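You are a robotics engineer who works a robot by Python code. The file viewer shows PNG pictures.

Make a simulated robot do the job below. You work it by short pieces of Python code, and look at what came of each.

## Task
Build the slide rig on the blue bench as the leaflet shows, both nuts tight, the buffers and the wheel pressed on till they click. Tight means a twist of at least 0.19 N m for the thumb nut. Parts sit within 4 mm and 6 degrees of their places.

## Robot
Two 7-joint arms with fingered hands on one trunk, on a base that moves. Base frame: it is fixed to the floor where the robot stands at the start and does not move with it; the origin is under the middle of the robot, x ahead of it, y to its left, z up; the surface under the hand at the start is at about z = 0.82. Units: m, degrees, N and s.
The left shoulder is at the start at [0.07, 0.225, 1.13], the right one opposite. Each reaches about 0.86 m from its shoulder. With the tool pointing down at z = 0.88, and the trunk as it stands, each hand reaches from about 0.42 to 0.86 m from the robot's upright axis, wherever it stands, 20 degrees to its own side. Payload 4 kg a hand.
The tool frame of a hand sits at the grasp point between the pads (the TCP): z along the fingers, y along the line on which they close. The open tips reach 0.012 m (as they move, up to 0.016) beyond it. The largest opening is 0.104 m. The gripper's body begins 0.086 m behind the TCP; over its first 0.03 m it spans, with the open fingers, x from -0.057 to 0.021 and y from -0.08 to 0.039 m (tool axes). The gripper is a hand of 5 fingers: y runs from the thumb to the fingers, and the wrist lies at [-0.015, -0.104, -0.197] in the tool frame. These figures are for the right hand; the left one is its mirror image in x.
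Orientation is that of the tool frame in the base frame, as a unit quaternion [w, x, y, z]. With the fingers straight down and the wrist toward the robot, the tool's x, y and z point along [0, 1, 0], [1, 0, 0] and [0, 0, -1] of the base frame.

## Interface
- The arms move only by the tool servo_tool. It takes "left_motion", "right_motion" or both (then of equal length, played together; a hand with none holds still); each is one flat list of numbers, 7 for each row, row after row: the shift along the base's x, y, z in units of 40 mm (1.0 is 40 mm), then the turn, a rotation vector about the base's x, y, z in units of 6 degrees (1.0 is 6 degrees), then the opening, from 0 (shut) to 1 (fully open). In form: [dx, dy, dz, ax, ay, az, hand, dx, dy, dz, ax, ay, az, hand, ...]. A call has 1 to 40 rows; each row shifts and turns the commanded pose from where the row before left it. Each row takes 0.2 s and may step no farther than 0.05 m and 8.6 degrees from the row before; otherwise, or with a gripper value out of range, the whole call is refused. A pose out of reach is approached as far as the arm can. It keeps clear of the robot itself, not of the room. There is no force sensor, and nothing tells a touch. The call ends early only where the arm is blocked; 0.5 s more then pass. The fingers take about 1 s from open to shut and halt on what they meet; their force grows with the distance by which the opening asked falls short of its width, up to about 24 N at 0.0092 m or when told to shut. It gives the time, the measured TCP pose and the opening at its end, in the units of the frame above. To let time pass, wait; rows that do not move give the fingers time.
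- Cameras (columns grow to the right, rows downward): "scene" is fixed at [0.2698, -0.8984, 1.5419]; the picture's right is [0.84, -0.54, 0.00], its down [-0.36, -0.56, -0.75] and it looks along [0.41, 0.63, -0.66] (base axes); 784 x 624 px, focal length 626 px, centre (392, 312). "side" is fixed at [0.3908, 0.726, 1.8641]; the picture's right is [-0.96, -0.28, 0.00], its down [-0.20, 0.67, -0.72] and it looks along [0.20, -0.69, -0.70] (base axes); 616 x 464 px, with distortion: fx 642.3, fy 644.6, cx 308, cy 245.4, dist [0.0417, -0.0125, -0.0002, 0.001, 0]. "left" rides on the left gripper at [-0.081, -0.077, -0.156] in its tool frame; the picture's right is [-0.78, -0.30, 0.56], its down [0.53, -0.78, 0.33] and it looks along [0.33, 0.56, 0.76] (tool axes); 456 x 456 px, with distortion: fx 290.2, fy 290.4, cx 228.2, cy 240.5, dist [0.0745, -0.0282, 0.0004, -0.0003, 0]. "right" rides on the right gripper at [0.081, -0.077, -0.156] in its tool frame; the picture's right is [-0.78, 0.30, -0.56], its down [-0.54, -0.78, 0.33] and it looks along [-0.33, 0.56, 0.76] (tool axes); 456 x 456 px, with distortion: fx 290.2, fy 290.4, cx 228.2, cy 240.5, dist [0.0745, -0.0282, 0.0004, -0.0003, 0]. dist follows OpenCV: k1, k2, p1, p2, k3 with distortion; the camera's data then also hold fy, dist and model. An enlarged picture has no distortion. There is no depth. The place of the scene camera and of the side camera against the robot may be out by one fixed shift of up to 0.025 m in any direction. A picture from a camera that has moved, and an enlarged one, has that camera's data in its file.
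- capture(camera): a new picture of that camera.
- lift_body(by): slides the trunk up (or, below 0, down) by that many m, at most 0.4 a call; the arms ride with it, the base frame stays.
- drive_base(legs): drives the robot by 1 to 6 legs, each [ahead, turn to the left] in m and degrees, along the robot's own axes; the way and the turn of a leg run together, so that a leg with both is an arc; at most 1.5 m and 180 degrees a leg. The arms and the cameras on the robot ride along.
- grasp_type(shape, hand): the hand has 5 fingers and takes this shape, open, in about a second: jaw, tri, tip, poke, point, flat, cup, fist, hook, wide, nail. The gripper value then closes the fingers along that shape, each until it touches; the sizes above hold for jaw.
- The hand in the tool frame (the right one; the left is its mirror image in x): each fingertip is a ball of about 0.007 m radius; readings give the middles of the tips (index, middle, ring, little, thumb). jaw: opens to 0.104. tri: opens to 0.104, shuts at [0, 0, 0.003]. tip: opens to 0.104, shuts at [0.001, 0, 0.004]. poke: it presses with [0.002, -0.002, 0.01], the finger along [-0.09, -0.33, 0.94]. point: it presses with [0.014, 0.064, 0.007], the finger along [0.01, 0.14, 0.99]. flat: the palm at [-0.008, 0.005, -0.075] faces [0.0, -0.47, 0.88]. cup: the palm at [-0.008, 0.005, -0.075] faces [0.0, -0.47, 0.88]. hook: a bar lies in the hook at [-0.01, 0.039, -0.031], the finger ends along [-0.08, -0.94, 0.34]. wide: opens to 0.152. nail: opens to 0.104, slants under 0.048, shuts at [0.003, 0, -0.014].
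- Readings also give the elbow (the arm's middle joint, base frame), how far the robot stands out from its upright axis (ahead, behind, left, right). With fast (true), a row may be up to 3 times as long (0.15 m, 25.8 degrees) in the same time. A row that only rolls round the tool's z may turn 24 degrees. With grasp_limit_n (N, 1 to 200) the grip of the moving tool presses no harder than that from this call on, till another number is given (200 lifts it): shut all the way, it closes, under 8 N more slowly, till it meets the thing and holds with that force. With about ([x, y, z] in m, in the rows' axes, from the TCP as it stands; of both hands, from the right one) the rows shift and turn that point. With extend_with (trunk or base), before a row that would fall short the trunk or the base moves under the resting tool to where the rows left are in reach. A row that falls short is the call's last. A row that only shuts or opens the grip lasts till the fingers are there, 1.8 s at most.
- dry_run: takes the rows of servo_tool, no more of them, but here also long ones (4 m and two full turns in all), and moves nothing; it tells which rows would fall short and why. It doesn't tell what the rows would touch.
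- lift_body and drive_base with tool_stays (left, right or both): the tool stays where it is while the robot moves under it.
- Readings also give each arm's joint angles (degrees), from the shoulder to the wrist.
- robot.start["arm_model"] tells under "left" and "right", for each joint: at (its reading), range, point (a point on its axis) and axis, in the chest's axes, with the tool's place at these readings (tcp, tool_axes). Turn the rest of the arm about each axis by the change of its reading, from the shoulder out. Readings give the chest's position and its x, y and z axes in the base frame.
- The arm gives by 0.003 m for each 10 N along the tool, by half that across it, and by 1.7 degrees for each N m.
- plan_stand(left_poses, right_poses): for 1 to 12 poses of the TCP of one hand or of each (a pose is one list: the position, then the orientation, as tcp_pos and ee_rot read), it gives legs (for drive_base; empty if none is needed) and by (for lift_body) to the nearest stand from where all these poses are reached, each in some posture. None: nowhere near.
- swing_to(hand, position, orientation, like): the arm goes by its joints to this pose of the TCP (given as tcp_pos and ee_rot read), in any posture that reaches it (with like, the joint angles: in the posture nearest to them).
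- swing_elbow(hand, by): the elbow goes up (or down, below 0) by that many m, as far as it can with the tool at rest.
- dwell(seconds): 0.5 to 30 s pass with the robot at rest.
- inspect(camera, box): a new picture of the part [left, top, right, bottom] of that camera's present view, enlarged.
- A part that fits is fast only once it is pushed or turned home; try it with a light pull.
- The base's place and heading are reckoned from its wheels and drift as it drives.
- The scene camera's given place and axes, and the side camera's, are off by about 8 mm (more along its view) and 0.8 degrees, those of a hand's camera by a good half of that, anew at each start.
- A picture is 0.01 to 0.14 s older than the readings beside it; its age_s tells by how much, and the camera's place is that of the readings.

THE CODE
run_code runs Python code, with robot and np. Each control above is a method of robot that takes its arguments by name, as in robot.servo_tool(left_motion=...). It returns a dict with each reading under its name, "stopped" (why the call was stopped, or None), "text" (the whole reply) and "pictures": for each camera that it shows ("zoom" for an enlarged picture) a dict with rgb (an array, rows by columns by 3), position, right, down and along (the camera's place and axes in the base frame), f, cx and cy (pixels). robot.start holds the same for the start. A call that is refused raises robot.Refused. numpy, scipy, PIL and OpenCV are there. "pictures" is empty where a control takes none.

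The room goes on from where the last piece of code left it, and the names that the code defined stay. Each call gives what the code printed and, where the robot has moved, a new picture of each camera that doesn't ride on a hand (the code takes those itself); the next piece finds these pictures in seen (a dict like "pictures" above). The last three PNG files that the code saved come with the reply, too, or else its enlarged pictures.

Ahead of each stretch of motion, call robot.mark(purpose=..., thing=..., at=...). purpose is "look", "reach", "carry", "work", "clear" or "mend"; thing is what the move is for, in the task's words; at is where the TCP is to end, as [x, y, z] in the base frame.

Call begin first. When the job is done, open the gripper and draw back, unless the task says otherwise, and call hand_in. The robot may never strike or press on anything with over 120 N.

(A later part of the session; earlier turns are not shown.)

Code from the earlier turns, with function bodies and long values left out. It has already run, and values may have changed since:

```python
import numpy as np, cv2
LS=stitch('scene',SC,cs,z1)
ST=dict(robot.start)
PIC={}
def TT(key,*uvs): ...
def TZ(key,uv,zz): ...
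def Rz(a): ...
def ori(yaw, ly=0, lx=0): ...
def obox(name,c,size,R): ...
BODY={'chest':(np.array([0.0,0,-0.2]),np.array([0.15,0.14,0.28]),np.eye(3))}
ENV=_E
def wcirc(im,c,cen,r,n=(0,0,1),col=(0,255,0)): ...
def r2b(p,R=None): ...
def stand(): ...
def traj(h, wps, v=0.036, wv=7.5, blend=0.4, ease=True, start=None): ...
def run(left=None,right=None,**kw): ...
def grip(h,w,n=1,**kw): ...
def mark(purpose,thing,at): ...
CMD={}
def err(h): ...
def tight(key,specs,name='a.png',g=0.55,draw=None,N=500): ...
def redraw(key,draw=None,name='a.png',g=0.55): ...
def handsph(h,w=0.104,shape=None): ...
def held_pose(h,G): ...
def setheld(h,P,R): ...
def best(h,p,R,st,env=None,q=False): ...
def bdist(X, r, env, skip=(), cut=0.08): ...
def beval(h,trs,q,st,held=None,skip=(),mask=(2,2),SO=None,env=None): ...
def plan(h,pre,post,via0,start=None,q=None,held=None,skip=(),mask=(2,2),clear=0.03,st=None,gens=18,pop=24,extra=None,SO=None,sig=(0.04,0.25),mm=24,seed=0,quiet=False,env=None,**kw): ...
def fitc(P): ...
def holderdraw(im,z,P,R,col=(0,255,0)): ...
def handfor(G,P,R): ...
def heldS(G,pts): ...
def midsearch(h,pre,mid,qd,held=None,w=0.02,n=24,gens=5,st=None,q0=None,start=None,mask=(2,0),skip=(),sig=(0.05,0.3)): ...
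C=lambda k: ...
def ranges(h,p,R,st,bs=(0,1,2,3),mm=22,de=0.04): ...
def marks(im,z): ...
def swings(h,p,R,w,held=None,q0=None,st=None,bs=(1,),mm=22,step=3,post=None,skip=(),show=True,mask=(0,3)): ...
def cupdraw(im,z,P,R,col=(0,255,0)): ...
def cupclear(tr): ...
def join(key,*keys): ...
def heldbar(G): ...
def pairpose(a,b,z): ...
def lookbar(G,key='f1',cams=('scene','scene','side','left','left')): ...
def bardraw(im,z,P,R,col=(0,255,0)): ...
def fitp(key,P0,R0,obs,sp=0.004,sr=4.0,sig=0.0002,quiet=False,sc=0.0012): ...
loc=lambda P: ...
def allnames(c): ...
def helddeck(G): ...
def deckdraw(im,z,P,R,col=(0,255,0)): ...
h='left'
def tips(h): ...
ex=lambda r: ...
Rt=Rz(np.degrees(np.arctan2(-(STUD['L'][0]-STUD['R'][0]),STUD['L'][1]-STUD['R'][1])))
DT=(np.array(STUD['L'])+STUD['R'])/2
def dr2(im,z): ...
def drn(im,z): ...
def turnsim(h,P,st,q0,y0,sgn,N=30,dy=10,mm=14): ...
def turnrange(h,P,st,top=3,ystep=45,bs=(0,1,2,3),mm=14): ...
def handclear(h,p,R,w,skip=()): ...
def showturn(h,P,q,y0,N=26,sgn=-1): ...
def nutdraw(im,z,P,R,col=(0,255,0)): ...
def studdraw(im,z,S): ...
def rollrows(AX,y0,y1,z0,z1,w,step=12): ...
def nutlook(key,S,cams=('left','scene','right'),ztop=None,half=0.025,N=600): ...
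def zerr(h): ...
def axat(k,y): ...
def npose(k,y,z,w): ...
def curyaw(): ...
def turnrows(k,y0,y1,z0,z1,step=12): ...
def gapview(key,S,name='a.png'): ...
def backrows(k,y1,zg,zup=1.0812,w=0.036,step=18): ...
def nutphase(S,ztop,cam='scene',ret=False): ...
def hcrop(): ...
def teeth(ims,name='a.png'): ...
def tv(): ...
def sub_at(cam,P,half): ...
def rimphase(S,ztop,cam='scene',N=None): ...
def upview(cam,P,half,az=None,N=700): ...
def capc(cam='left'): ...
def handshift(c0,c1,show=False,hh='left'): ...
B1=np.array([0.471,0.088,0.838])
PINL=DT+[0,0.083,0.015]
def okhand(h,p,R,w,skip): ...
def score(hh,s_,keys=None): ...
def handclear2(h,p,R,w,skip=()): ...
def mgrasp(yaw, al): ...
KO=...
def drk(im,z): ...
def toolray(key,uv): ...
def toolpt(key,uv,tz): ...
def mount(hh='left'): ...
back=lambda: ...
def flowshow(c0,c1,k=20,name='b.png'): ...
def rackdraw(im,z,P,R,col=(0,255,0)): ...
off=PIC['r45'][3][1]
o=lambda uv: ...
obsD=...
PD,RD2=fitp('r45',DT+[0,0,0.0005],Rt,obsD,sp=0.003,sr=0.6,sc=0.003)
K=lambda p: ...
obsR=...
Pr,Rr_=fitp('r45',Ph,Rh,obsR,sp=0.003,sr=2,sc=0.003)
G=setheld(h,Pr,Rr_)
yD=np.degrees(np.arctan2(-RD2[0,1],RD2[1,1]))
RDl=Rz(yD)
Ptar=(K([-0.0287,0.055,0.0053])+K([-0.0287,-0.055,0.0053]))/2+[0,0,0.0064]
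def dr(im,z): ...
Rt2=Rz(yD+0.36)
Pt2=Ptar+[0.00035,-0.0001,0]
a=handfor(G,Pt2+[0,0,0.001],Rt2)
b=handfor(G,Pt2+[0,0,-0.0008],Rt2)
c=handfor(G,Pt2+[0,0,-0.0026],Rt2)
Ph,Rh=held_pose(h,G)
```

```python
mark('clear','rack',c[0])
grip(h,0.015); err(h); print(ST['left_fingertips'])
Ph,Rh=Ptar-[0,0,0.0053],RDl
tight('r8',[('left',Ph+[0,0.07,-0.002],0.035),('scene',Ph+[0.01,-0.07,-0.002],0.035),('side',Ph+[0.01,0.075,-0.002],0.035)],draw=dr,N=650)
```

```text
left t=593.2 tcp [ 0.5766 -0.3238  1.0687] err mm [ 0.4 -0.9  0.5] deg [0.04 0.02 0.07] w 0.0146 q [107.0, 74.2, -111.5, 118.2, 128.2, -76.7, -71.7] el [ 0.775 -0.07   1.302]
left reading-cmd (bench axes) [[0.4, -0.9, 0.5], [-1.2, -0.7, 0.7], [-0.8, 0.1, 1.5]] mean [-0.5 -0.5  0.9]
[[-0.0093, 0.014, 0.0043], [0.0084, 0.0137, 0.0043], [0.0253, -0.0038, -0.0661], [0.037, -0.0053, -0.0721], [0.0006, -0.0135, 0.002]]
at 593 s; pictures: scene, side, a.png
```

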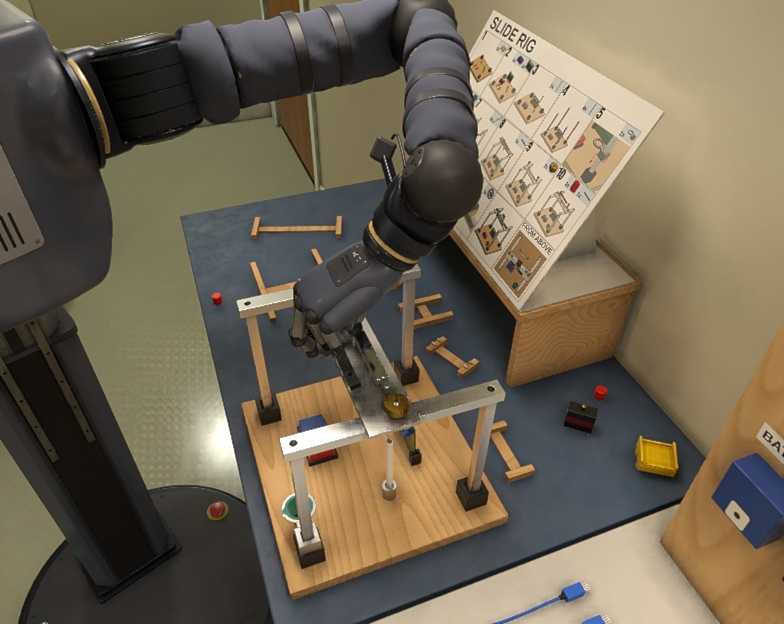

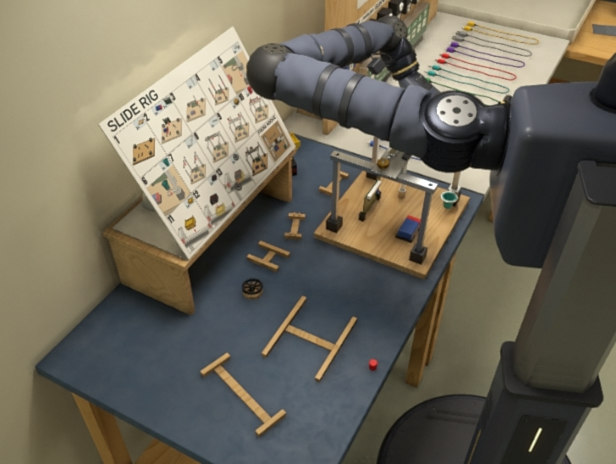

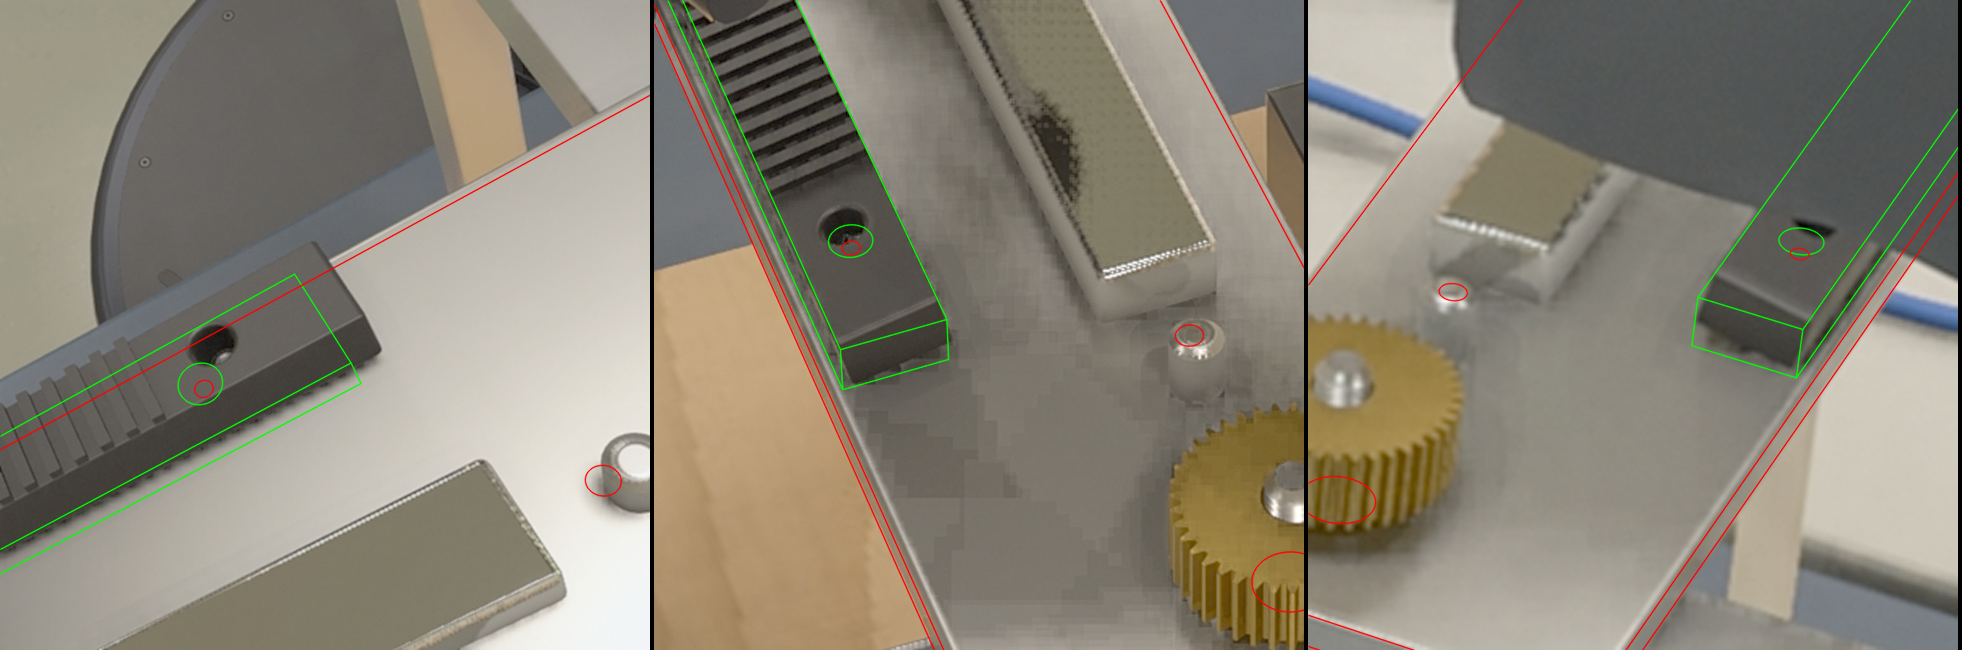

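```python
p0,R0_=r2b(*CMD[h])
run(left=[(p0+[0.0003,0,0.0005],R0_,0.019),(p0+[0.0003,0,0.001],R0_,0.019),(p0+[0,0,0.006],R0_,0.020),(p0+[0,0,0.016],R0_,0.023),(p0+[0,0,0.028],R0_,0.027)]); err(h)
tight('r9',[('left',Ph+[0,0.06,-0.002],0.035),('scene',Ph+[0.01,-0.07,-0.002],0.035),('side',Ph+[0.01,0.075,-0.002],0.035)],draw=dr,N=650)
```

```text
left t=594.9 tcp [ 0.5752 -0.3222  1.0952] err mm [-1.   0.8 -1. ] deg [0.11 0.11 0.08] w 0.0283 q [109.2, 74.6, -108.9, 118.4, 130.4, -80.0, -69.3] el [ 0.779 -0.069  1.302]
left reading-cmd (bench axes) [[-1.0, 0.8, -1.0], [-1.1, 0.2, -0.9], [-1.1, 1.4, 0.1]] mean [-1.1  0.8 -0.6]
at 595 s; pictures: scene, side, a.png
```

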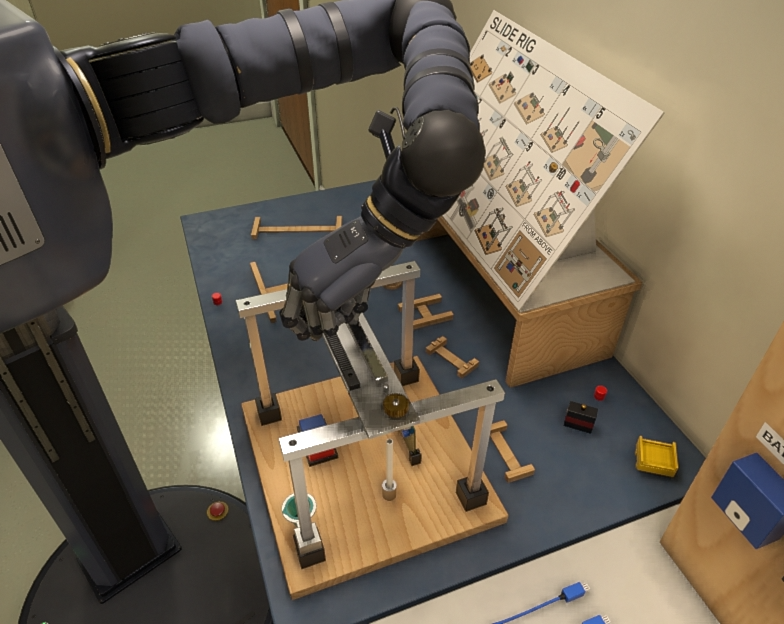

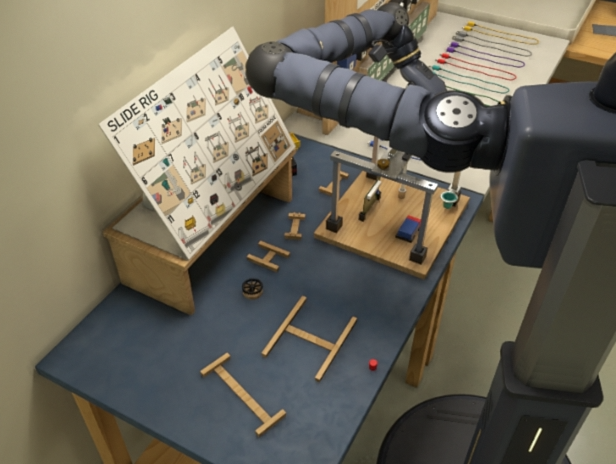

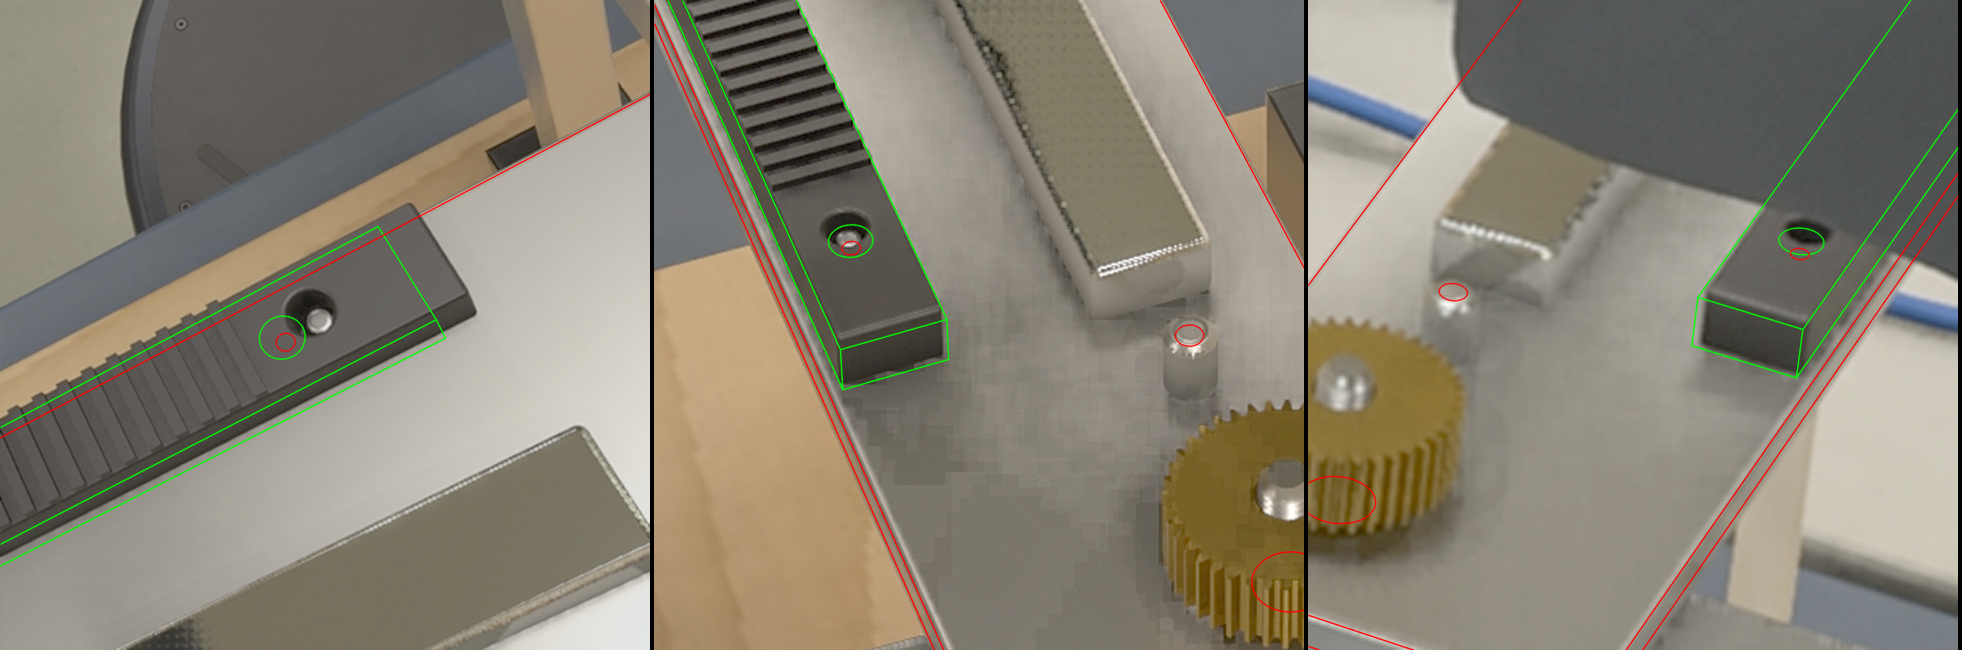

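```python
obox('rackR',DT+[-0.0287,0,0.0045],[0.012,0.14,0.009],RDl); st=stand()
def bufdraw(im,z,P,R,col=(0,255,0)):
    n=R[:,2]; wcirc(im,z,P,0.0068,n,col); wcirc(im,z,P-n*0.0015,0.008,n,col); wcirc(im,z,P-n*0.018,0.008,n,(0,255,255))
B1t=np.array([0.471,0.088,0.841]); B2t=np.array([0.981,-0.339,0.841])
tight('b0',[('side',B1t-[0,0,0.009],0.02),('scene',B1t-[0,0,0.009],0.02),('scene',B2t-[0,0,0.009],0.02),('side',B2t-[0,0,0.009],0.02)],draw=lambda im,z:(bufdraw(im,z,B1t,np.eye(3)),bufdraw(im,z,B2t,np.eye(3))),N=490)
for y in range(90,300,30): print(y,ranges(h,B1,ori(y),st,mm=18,bs=(0,1)))
for y in (150,180,210): print('pinL',y,ranges(h,PINL,ori(y),st,mm=15,bs=(1,)))
```

```text
90 
120 
150 
180 
210 b0 psi -130..-130 best -130 m20 [126, 88, 111, 123, 71, 34, -82] | b1 psi -130..-130 best -130 m20 [126, 88, 111, 123, -109, -34, 98]
240 b0 psi -115..-115 best -115 m20 [-6, 84, -127, 119, 80, 60, -69] | b1 psi -115..-115 best -115 m20 [-6, 84, -127, 119, -100, -60, 111]
270 b0 psi -110..-100 best -105 m26 [-29, 76, -108, 118, 89, 79, -56] | b1 psi -110..-100 best -105 m26 [-29, 76, -108, 118, -91, -79, 124]
pinL 150 b1 psi 85..90 best 90 m18 [84, 86, -85, 125, 126, -96, -99]
pinL 180 b1 psi 70..80 best 70 m15 [-15, 71, 25, 128, 118, -98, -71]
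pinL 210
at 595 s; pictures: a.png
```

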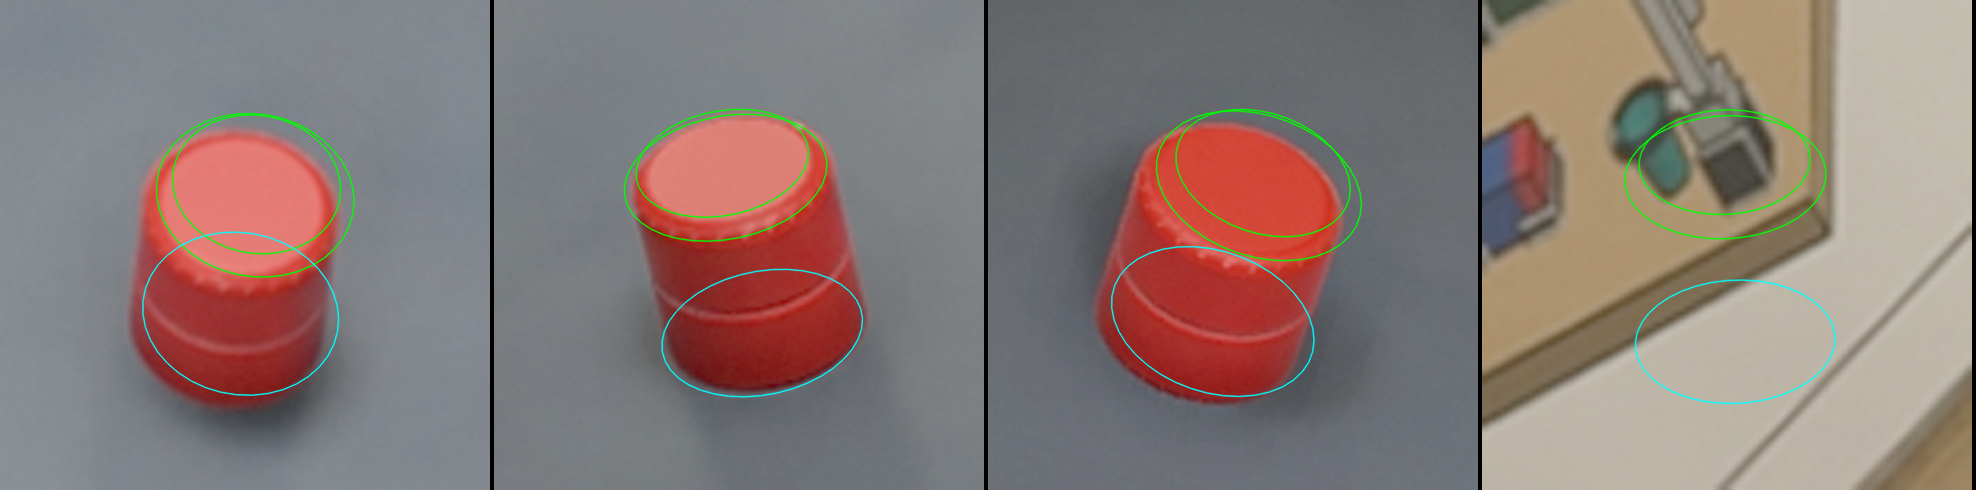

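```python
B1t=TT('b0',(238,191),(731,168))[:3]; B2t=TZ('b0',(1243,183),B1t[2]); print(B1t,B2t)
B1=np.r_[B1t[:2],0.838]; B2=np.r_[B2t[:2],0.838]
for cz in (st[3],1.35,1.42):
    print('chest',cz)
    for y in range(-180,180,30):
        r_=ranges(h,B1,ori(y),st[:3]+(cz,),mm=16,bs=(1,3))
        if r_: print('  ',y,r_)
```

```text
[0.4719 0.0886 0.8399] [ 0.9797 -0.3387  0.8399]
chest 1.2761999999999998
   -150 b1 psi -130..-130 best -130 m20 [125, 88, 112, 123, -109, -34, 99]
   -120 b1 psi -119..-115 best -115 m19 [-5, 84, -127, 119, -100, -60, 111] | b3 psi -119..-119 best -119 m24 [132, 95, 98, 119, -103, -55, 112]
   -90 b1 psi -110..-100 best -105 m26 [-29, 76, -109, 118, -91, -79, 124] | b3 psi -119..-105 best -115 m26 [116, 104, 112, 118, -96, -70, 125]
   -60 b1 psi -100..-95 best -100 m23 [-43, 69, -94, 119, -80, -91, 138] | b3 psi -115..-95 best -110 m24 [114, 112, 112, 119, -85, -83, 137]
   -30 b3 psi -115..-100 best -110 m20 [108, 121, 122, 123, -73, -89, 148]
chest 1.35
   -180 b1 psi -145..-140 best -145 m27 [-11, 83, -97, 116, -114, -3, 88]
   -150 b1 psi -135..-130 best -135 m33 [-30, 81, -85, 111, -113, -28, 106] | b3 psi -140..-135 best -140 m26 [127, 100, 121, 111, -120, -24, 111]
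   -120 b1 psi -125..-110 best -119 m36 [-25, 76, -99, 107, -100, -53, 116] | b3 psi -135..-125 best -125 m31 [139, 104, 99, 107, -103, -49, 117]
   -90 b1 psi -115..-95 best -105 m38 [-23, 68, -108, 106, -86, -75, 129] | b3 psi -125..-110 best -119 m34 [126, 112, 110, 106, -94, -63, 129]
   -60 b1 psi -105..-85 best -100 m28 [-34, 62, -96, 107, -74, -87, 142] | b3 psi -125..-100 best -105 m29 [138, 118, 94, 107, -77, -83, 141]
   -30 b1 psi -100..-100 best -100 m17 [-45, 56, -81, 111, -62, -92, 154] | b3 psi -119..-100 best -110 m20 [122, 126, 116, 111, -67, -84, 151]
   60 b1 psi -105..-59 best -100 m18 [-40, 55, -62, 126, 0, -96, -151] | b3 psi -105..-95 best -100 m18 [140, 125, 118, 126, 0, -96, -151]
   90 b1 psi -140..-100 best -140 m16 [-48, 58, -45, 127, 20, -84, -138] | b3 psi -135..-130 best -135 m16 [138, 119, 127, 127, 21, -82, -133]
   120 b1 psi -165..-140 best -165 m18 [-45, 70, -48, 126, 39, -59, -117] | b3 psi -160..-160 best -160 m18 [146, 108, 119, 126, 39, -56, -113]
   150 b1 psi -160..-150 best -160 m22 [-39, 80, -59, 122, 52, -28, -102] | b3 psi -160..-160 best -160 m22 [141, 100, 121, 122, 52, -28, -102]
chest 1.42
   -180 b1 psi -160..-135 best -140 m35 [3, 72, -111, 102, -128, -8, 107] | b3 psi -160..-155 best -160 m21 [137, 110, 126, 102, 111, -12, -143]
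   -150 b1 psi -150..-119 best -135 m45 [-19, 71, -93, 97, -118, -27, 116] | b3 psi -150..-140 best -145 m29 [139, 111, 114, 97, -135, -21, 127]
   -120 b1 psi -135..-105 best -119 m45 [-20, 66, -100, 93, -100, -51, 123] | b3 psi -140..-125 best -135 m31 [134, 115, 114, 93, -113, -40, 127]
   -90 b1 psi -125..-95 best -110 m37 [-27, 60, -97, 92, -86, -67, 134] | b3 psi -135..-110 best -119 m26 [139, 120, 102, 92, -93, -60, 134]
   -60 b1 psi -115..-80 best -105 m26 [-35, 54, -88, 93, -73, -78, 146] | b3 psi -125..-100 best -105 m21 [145, 126, 92, 93, -73, -78, 146]
   -30 b1 psi -110..-110 best -110 m17 [-48, 48, -68, 97, -63, -79, 154]
   60 b1 psi -100..-59 best -70 m30 [4, 49, -113, 111, 18, -84, -128] | b3 psi -100..-95 best -95 m16 [153, 130, 107, 111, 5, -89, -149]
   90 b1 psi -150..-95 best -135 m31 [-32, 55, -60, 112, 23, -76, -136] | b3 psi -140..-130 best -135 m21 [148, 125, 120, 112, 23, -76, -136]
   120 b1 psi -180..-135 best -165 m33 [-30, 62, -61, 111, 42, -55, -121] | b3 psi -170..-165 best -165 m20 [150, 118, 119, 111, 42, -55, -121]
   150 b1 psi -175..-140 best -160 m36 [-21, 70, -76, 107, 60, -27, -110] | b3 psi -170..-165 best -165 m21 [149, 111, 117, 107, 61, -30, -114]
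at 595 s; pictures: none, as the robot has not moved
```

```python
CZ=1.37; dz=CZ-st[3]; stU=st[:3]+(CZ,)
p0,R0_=r2b(*CMD[h]); q0=np.radians(ST['left_joint angles'])
BPIN={'L':K([0,0.083,0.008]),'R':K([0,-0.083,0.008])}; print(BPIN)
res={}
for y,yp in ((-180,-180),(-150,-165),(-120,-180),(-150,-195)):
    pg=np.r_[B1t[:2],0.8385]
    trA,qA=plan(h,[],[(pg+[0,0,0.06],ori(y),0.03),(pg+[0,0,0.02],ori(y),0.03,0.5)],[([0.60,-0.17,1.15],ori(-175)),([0.56,0.02,1.0],ori(y))],start=(p0+[0,0,dz],R0_,0.027),q=q0,st=stU,skip=('buf1',),mask=(0,3),gens=25,mm=22)
    qg=beval(h,[traj(h,[(pg,ori(y))],start=(pg+[0,0,0.02],ori(y),0.03))],qA,stU)[0]['Q'][-1]
    pp=BPIN['L']+[0,0,0.022]
    trB,qB=plan(h,[(pg+[0,0,0.04],ori(y),0.012)],[(pp+[0,0,0.015],ori(yp),0.012),(pp,ori(yp),0.012,0.5)],[([0.56,0.02,1.0],ori(y)),([0.60,-0.15,1.12],ori(yp))],start=(pg,ori(y),0.012),q=qg,st=stU,skip=('buf1',),mask=(3,3),gens=25,mm=22)
    res[y,yp]=(trA,qA,trB,qB); print(y,yp,np.array([t[0] for t in trA]).round(2)[::3].tolist())
```

```text
{'L': array([ 0.6044, -0.2434,  1.0672]), 'R': array([ 0.6054, -0.4094,  1.068 ])}
left plan cost 286 {'m': -13, 'mend': -13, 'hand': 80, 'arm': 80, 'body': 80, 'other': 1000, 'travel': 375, 'jump': 10, 'n': 18, 'e': 0} qend [ 101.  159. -160.  116.   69.  -69. -140.]
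left plan cost 258 {'m': -8, 'mend': 22, 'hand': 39, 'arm': 80, 'body': 80, 'other': 1000, 'travel': 357, 'jump': 8, 'n': 18, 'e': 0} qend [ 108.   95. -125.  126.  117.  -73.  -87.]
-180 -180 [[0.58, -0.32, 1.19], [0.58, -0.22, 1.17], [0.57, -0.13, 1.13], [0.54, -0.04, 1.07], [0.51, 0.03, 1.0], [0.48, 0.08, 0.91]]
left plan cost 279 {'m': -13, 'mend': -13, 'hand': 52, 'arm': 80, 'body': 80, 'other': 1000, 'travel': 366, 'jump': 11, 'n': 18, 'e': 0} qend [  96.  160. -160.  111.   91.  -53. -135.]
left plan cost 255 {'m': -8, 'mend': 25, 'hand': 39, 'arm': 80, 'body': 80, 'other': 1000, 'travel': 364, 'jump': 8, 'n': 19, 'e': 0} qend [  94.  100. -112.  129.  115.  -65.  -77.]
-150 -165 [[0.58, -0.32, 1.19], [0.59, -0.23, 1.15], [0.59, -0.14, 1.11], [0.55, -0.05, 1.05], [0.52, 0.03, 1.0], [0.48, 0.08, 0.91]]
left plan cost 307 {'m': -15, 'mend': -15, 'hand': 40, 'arm': 80, 'body': 80, 'other': 1000, 'travel': 376, 'jump': 8, 'n': 18, 'e': 0} qend [  92.  162. -162.  107.  115.  -38. -136.]
left plan cost 274 {'m': -11, 'mend': 28, 'hand': 30, 'arm': 80, 'body': 80, 'other': 1000, 'travel': 320, 'jump': 8, 'n': 18, 'e': 0} qend [  85.   94. -102.  126.  118.  -71.  -88.]
-120 -180 [[0.57, -0.32, 1.19], [0.55, -0.25, 1.14], [0.52, -0.16, 1.09], [0.51, -0.07, 1.04], [0.49, 0.01, 0.98], [0.48, 0.08, 0.9]]
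left plan cost 279 {'m': -13, 'mend': -13, 'hand': 52, 'arm': 80, 'body': 80, 'other': 1000, 'travel': 366, 'jump': 11, 'n': 18, 'e': 0} qend [  96.  160. -160.  111.   91.  -53. -135.]
left plan cost 255 {'m': -8, 'mend': 30, 'hand': 35, 'arm': 80, 'body': 80, 'other': 1000, 'travel': 340, 'jump': 8, 'n': 19, 'e': 0} qend [  96.   89. -113.  124.  118.  -78.  -98.]
-150 -195 [[0.58, -0.32, 1.19], [0.59, -0.23, 1.15], [0.59, -0.14, 1.11], [0.55, -0.05, 1.05], [0.52, 0.03, 1.0], [0.48, 0.08, 0.91]]
at 595 s; pictures: none, as the robot has not moved
```

```python
import inspect as _i, time
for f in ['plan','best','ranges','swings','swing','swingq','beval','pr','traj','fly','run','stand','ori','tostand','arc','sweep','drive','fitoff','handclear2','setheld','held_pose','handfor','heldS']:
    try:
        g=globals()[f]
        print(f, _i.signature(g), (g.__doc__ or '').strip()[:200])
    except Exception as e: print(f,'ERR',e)
print(type(ENV), list(ENV.keys()) if isinstance(ENV,dict) else len(ENV))
print(stand())
print(KO if 'KO' in globals() else None)
```

```text
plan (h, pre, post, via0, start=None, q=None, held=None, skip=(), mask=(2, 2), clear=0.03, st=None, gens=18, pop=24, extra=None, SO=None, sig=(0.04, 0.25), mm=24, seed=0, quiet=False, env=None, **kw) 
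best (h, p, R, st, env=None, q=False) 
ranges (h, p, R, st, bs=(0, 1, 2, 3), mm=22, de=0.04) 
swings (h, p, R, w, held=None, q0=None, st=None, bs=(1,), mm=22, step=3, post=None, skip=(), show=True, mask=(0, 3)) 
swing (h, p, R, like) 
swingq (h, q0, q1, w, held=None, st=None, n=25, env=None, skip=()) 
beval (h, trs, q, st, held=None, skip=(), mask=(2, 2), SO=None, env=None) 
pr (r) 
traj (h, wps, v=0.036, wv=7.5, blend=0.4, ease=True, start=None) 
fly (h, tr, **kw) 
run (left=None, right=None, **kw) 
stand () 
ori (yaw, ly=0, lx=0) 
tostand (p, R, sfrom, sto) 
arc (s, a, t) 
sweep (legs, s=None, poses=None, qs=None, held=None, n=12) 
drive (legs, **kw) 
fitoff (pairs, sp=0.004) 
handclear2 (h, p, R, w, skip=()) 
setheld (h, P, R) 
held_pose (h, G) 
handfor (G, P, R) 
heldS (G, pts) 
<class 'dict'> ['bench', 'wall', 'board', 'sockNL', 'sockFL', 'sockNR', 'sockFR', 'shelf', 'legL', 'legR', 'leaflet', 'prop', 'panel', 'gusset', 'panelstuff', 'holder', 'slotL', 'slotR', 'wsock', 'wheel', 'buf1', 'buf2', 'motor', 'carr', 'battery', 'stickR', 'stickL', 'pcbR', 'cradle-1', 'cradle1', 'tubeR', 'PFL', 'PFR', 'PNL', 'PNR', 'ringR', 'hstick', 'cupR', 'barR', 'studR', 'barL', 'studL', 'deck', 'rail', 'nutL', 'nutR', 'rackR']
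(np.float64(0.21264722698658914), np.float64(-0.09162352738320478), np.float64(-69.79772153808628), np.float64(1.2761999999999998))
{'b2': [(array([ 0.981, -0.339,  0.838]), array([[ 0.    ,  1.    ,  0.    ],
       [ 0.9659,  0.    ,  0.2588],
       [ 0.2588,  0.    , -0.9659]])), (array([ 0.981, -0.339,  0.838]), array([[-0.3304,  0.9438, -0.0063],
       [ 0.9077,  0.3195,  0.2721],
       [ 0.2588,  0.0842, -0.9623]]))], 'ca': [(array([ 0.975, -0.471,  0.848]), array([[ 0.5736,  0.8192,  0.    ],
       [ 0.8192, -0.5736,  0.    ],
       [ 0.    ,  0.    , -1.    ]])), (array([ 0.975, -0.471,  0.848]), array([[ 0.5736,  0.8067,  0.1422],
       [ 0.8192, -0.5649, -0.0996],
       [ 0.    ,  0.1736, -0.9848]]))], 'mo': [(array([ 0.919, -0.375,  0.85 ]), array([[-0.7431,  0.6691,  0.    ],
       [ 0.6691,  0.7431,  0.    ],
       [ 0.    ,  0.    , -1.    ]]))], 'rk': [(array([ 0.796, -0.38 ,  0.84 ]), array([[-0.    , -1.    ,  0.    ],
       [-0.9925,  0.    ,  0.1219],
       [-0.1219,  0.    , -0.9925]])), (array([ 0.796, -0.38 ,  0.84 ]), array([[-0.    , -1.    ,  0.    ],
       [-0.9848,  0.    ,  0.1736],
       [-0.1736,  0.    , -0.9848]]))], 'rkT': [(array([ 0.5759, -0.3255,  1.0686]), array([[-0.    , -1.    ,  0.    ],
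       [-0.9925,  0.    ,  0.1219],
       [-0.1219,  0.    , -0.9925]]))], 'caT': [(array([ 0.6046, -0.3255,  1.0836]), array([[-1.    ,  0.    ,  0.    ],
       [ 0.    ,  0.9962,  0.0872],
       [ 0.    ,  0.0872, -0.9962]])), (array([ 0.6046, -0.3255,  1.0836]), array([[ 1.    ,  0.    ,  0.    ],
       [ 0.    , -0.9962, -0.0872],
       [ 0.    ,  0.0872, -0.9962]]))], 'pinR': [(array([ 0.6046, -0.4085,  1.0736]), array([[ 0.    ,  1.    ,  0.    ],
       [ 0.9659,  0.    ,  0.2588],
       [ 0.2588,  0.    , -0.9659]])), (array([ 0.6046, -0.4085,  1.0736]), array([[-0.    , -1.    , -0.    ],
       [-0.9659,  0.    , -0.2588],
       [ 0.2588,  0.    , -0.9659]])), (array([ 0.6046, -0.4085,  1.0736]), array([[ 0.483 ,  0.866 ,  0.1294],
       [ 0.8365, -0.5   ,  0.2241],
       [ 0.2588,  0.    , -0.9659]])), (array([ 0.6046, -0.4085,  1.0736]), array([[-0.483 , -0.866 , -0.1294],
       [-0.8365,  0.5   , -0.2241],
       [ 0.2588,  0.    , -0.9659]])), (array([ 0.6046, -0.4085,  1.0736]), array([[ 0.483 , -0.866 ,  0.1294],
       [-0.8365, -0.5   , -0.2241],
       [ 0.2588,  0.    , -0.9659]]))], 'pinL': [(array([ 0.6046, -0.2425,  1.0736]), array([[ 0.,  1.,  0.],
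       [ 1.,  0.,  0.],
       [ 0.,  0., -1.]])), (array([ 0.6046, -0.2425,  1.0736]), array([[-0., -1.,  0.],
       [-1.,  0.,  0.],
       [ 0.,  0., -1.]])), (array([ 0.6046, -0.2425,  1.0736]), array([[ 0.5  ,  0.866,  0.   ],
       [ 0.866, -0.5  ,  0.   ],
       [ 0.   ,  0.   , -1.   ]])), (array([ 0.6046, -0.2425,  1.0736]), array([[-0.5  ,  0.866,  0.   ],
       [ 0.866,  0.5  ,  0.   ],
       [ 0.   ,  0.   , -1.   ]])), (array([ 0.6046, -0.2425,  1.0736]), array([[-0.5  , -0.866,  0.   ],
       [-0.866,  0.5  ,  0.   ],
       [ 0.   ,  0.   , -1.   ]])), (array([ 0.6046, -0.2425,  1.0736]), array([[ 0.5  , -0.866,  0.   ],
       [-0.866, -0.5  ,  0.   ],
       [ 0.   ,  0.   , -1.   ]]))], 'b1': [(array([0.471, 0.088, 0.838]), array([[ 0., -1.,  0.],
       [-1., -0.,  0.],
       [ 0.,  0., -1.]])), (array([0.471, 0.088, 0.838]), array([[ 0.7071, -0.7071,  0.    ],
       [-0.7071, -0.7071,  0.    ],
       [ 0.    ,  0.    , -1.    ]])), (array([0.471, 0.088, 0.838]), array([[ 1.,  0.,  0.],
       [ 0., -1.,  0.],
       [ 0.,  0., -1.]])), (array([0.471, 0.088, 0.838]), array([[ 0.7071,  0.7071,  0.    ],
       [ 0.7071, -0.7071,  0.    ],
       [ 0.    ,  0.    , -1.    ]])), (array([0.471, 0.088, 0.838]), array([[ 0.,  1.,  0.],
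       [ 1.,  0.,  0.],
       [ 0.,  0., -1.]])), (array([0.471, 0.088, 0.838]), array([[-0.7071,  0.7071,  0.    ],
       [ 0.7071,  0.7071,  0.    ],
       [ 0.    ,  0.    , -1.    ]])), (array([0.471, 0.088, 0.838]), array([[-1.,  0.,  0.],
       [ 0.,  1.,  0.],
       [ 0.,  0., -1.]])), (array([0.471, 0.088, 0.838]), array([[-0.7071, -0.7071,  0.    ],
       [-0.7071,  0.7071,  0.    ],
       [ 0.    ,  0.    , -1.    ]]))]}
at 595 s; pictures: none, as the robot has not moved
```

```python
import dis
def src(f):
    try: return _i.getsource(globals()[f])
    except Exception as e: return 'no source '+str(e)
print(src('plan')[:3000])
print({k:(type(v).__name__) for k,v in list(ENV.items())[:3]}, ENV['buf1'], ENV['rail'], ENV['deck'])
a=robot.capture(camera='scene')['pictures']['scene']['rgb']; b=robot.capture(camera='side')['pictures']['side']['rgb']
from PIL import Image
Image.fromarray(a).save('s1.png'); Image.fromarray(b).save('s2.png')
Image.fromarray(LS).save('ls.png') if isinstance(LS,np.ndarray) else LS.save('ls.png')
```

```text
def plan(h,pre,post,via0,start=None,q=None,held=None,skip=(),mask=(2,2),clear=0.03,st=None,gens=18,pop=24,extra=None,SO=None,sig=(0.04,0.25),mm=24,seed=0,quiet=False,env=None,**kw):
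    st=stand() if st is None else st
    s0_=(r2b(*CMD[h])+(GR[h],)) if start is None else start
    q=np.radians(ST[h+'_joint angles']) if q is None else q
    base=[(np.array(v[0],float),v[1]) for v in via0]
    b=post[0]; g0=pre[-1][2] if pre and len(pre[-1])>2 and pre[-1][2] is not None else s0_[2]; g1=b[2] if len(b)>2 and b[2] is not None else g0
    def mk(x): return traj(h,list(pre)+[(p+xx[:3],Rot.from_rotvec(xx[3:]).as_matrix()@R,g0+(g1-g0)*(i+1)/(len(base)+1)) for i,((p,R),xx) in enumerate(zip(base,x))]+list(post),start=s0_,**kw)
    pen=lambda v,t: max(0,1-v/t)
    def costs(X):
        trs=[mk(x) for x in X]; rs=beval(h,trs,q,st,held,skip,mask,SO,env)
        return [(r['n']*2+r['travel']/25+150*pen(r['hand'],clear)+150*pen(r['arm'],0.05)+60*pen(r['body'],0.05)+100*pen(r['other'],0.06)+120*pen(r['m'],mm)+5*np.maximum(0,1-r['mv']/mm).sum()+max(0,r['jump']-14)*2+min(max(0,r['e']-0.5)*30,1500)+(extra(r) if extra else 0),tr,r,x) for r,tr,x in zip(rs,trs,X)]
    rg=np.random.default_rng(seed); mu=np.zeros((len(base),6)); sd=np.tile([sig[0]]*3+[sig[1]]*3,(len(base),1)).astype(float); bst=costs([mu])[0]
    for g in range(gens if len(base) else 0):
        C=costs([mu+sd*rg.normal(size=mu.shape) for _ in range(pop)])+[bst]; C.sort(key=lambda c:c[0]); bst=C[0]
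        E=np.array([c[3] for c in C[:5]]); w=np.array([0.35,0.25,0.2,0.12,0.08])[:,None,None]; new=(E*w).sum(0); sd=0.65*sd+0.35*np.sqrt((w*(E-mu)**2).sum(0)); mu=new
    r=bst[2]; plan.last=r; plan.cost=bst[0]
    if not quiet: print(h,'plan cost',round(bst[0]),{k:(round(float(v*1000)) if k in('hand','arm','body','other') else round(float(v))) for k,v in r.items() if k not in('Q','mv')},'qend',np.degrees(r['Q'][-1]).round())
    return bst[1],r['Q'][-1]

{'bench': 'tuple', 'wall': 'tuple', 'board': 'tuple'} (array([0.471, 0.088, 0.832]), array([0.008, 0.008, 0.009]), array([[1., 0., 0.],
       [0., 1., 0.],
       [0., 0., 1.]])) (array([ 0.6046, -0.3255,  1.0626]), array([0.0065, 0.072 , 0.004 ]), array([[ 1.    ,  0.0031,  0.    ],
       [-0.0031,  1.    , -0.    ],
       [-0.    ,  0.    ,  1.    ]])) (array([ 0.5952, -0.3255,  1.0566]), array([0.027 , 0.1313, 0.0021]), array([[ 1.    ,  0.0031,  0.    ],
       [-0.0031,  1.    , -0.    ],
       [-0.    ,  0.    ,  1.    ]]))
at 595 s; pictures: s1.png, s2.png, ls.png
```

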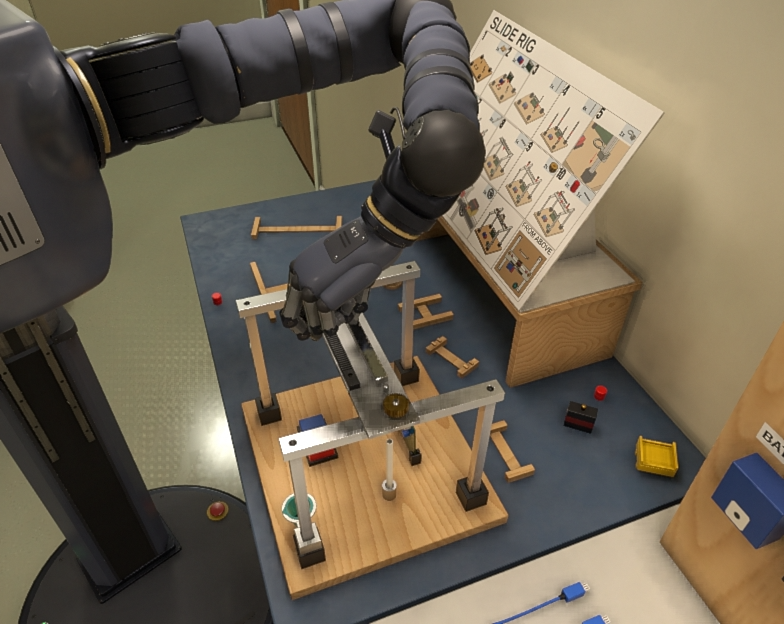

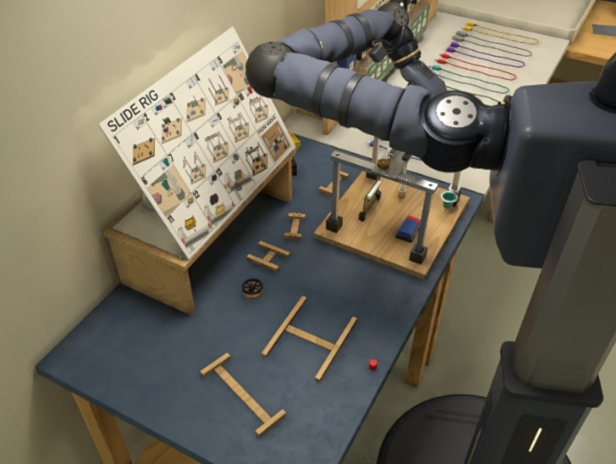

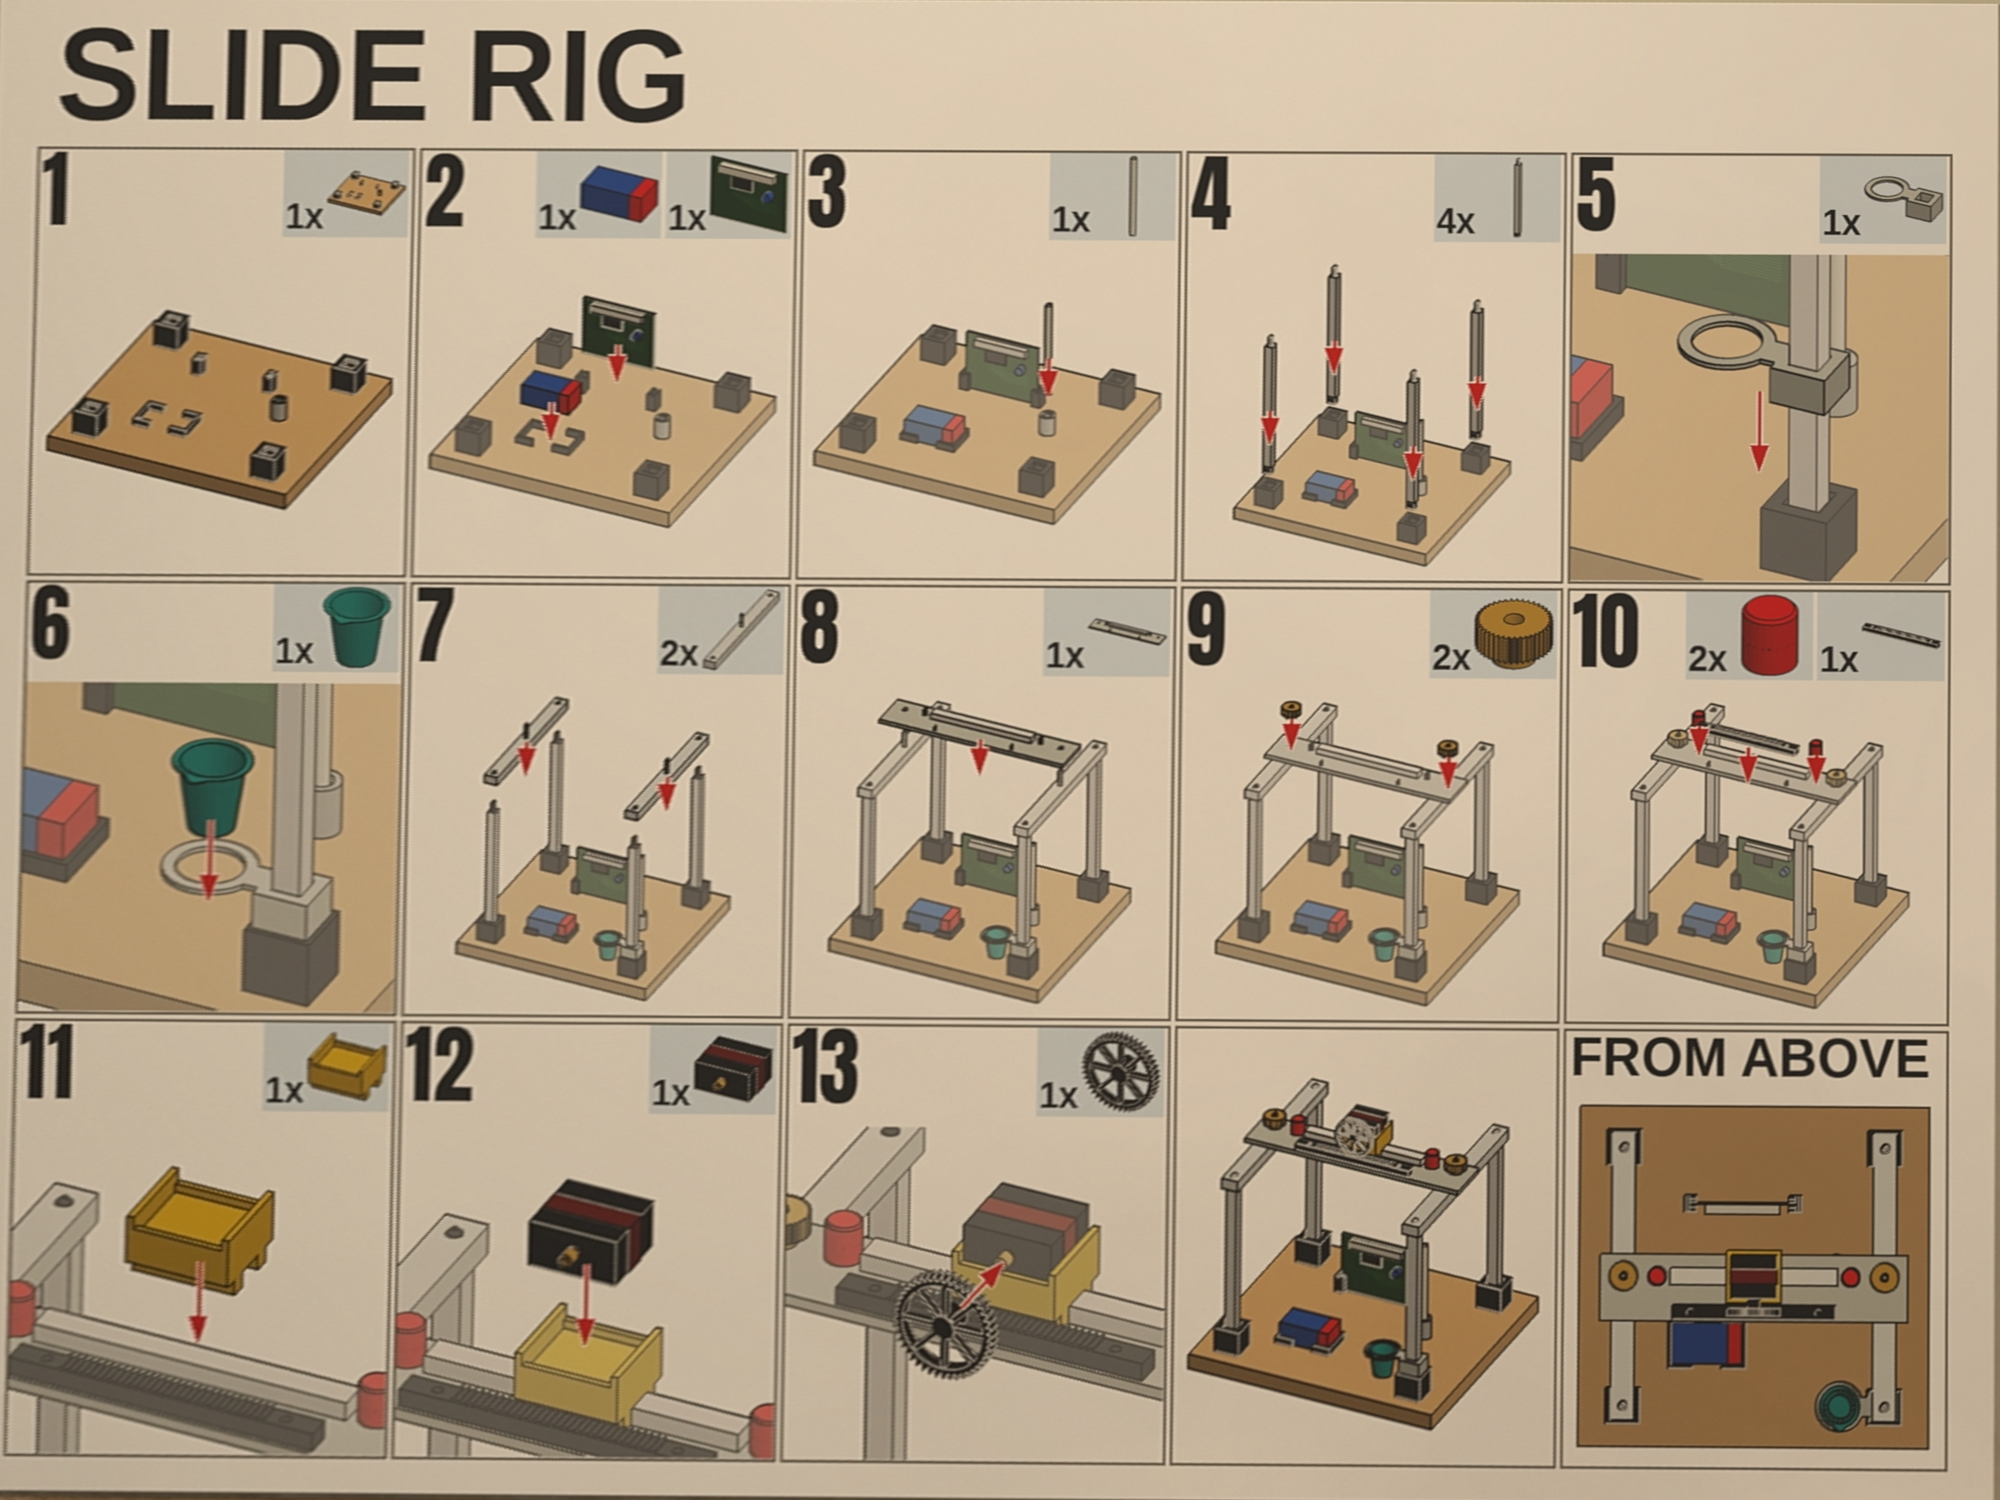

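```python
t0=time.time()
def Rfrom(z,y):
    z=np.array(z,float); z/=np.linalg.norm(z); y=np.array(y,float); y-=z*(y@z); y/=np.linalg.norm(y); return np.c_[np.cross(y,z),y,z]
def hcl(h,p,R,w,skip=()):
    H=handsph(h,w); X=np.array(p)+H[:,:3]@R.T
    return float(bdist(X[None],H[:,3],{k:v for k,v in ENV.items() if k not in skip and k!='bench'})[0])
for h_ in ('left','right'):
    for nm,p,w,sk,yaws in [('b2',(0.980,-0.339,0.838),0.035,('buf2',),range(-180,180,30)),('ca',(0.975,-0.471,0.848),0.065,('carr',),(-35,55,145,-125)),('mo',(0.919,-0.375,0.85),0.04,('motor',),(48,-132)),('moW',(0.919,-0.375,0.85),0.056,('motor',),(-42,138))]:
        o=[]
        for y in yaws:
            bb=max((hcl(h_,p,ori(y,ly,lx),w,sk),ly,lx) for ly in (-15,0,15) for lx in (-10,0,10))
            o.append((y,round(hcl(h_,p,ori(y),w,sk)*1000),round(bb[0]*1000),bb[1],bb[2]))
        print(h_,nm,o)
print(time.time()-t0)
t0=time.time(); print(best('left',(0.975,-0.471,0.848),ori(-35),stand(),q=True)); print(time.time()-t0)
for k in ('panel','gusset','panelstuff','legR','shelf','leaflet','wall'): print(k,ENV[k][0].round(3),ENV[k][1].round(3))
print(BODY)
```

```text
left b2 [(-180, -71, -34, 15, -10), (-150, -64, -20, -15, -10), (-120, -31, -12, 0, -10), (-90, -33, -17, 0, -10), (-60, -33, -16, -15, -10), (-30, -35, 17, -15, -10), (0, 6, 21, -15, 0), (30, -1, 16, -15, 0), (60, 6, 13, 0, 10), (90, -32, 11, 15, 0), (120, -62, -5, 15, -10), (150, -61, -11, 15, -10)]
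left ca [(-35, 21, 36, -15, 10), (55, -47, 6, 15, -10), (145, -59, -34, 0, -10), (-125, -32, 34, -15, -10)]
left mo [(48, 26, 27, 0, 10), (-132, 8, 8, 0, 0)]
left moW [(-42, -11, 28, -15, 0), (138, -5, 40, 15, -10)]
right b2 [(-180, -71, -34, 15, -10), (-150, -61, -32, -15, -10), (-120, -62, -32, -15, -10), (-90, -33, -24, -15, -10), (-60, -31, -3, -15, -10), (-30, -18, 15, -15, -10), (0, -4, 16, -15, -10), (30, 7, 12, 0, 10), (60, 11, 13, 0, 10), (90, 11, 19, 15, 10), (120, -30, 16, 15, 0), (150, -64, -4, 15, -10)]
right ca [(-35, 26, 33, 0, 10), (55, -43, 20, 15, -10), (145, -55, -30, 0, -10), (-125, -59, -2, -15, -10)]
right mo [(48, 25, 28, 15, 10), (-132, -5, 15, 0, -10)]
right moW [(-42, 1, 19, 0, -10), (138, 8, 40, 15, -10)]
1.2389545440673828
(np.float64(1.09), array([ 77.,  11., 120.,  49., 114.,  31., 130.]), array([ 0.63, -0.34,  1.19]), np.float64(-110.0), np.int64(0))
0.01290750503540039
panel [ 0.922 -0.932  1.162] [0.014 0.369 0.339]
gusset [ 0.99  -0.601  1.012] [0.06  0.039 0.189]
panelstuff [ 0.885 -0.945  1.081] [0.025 0.355 0.22 ]
legR [ 0.959 -0.266  0.897] [0.096 0.01  0.074]
shelf [ 0.952 -0.062  0.973] [0.103 0.218 0.012]
leaflet [ 0.928 -0.067  1.114] [0.152 0.211 0.004]
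wall [ 1.128 -0.25   1.001] [0.073 1.25  1.   ]
{'chest': (array([ 0. ,  0. , -0.2]), array([0.15, 0.14, 0.28]), array([[1., 0., 0.],
       [0., 1., 0.],
       [0., 0., 1.]]))}
at 595 s; pictures: none, as the robot has not moved
```

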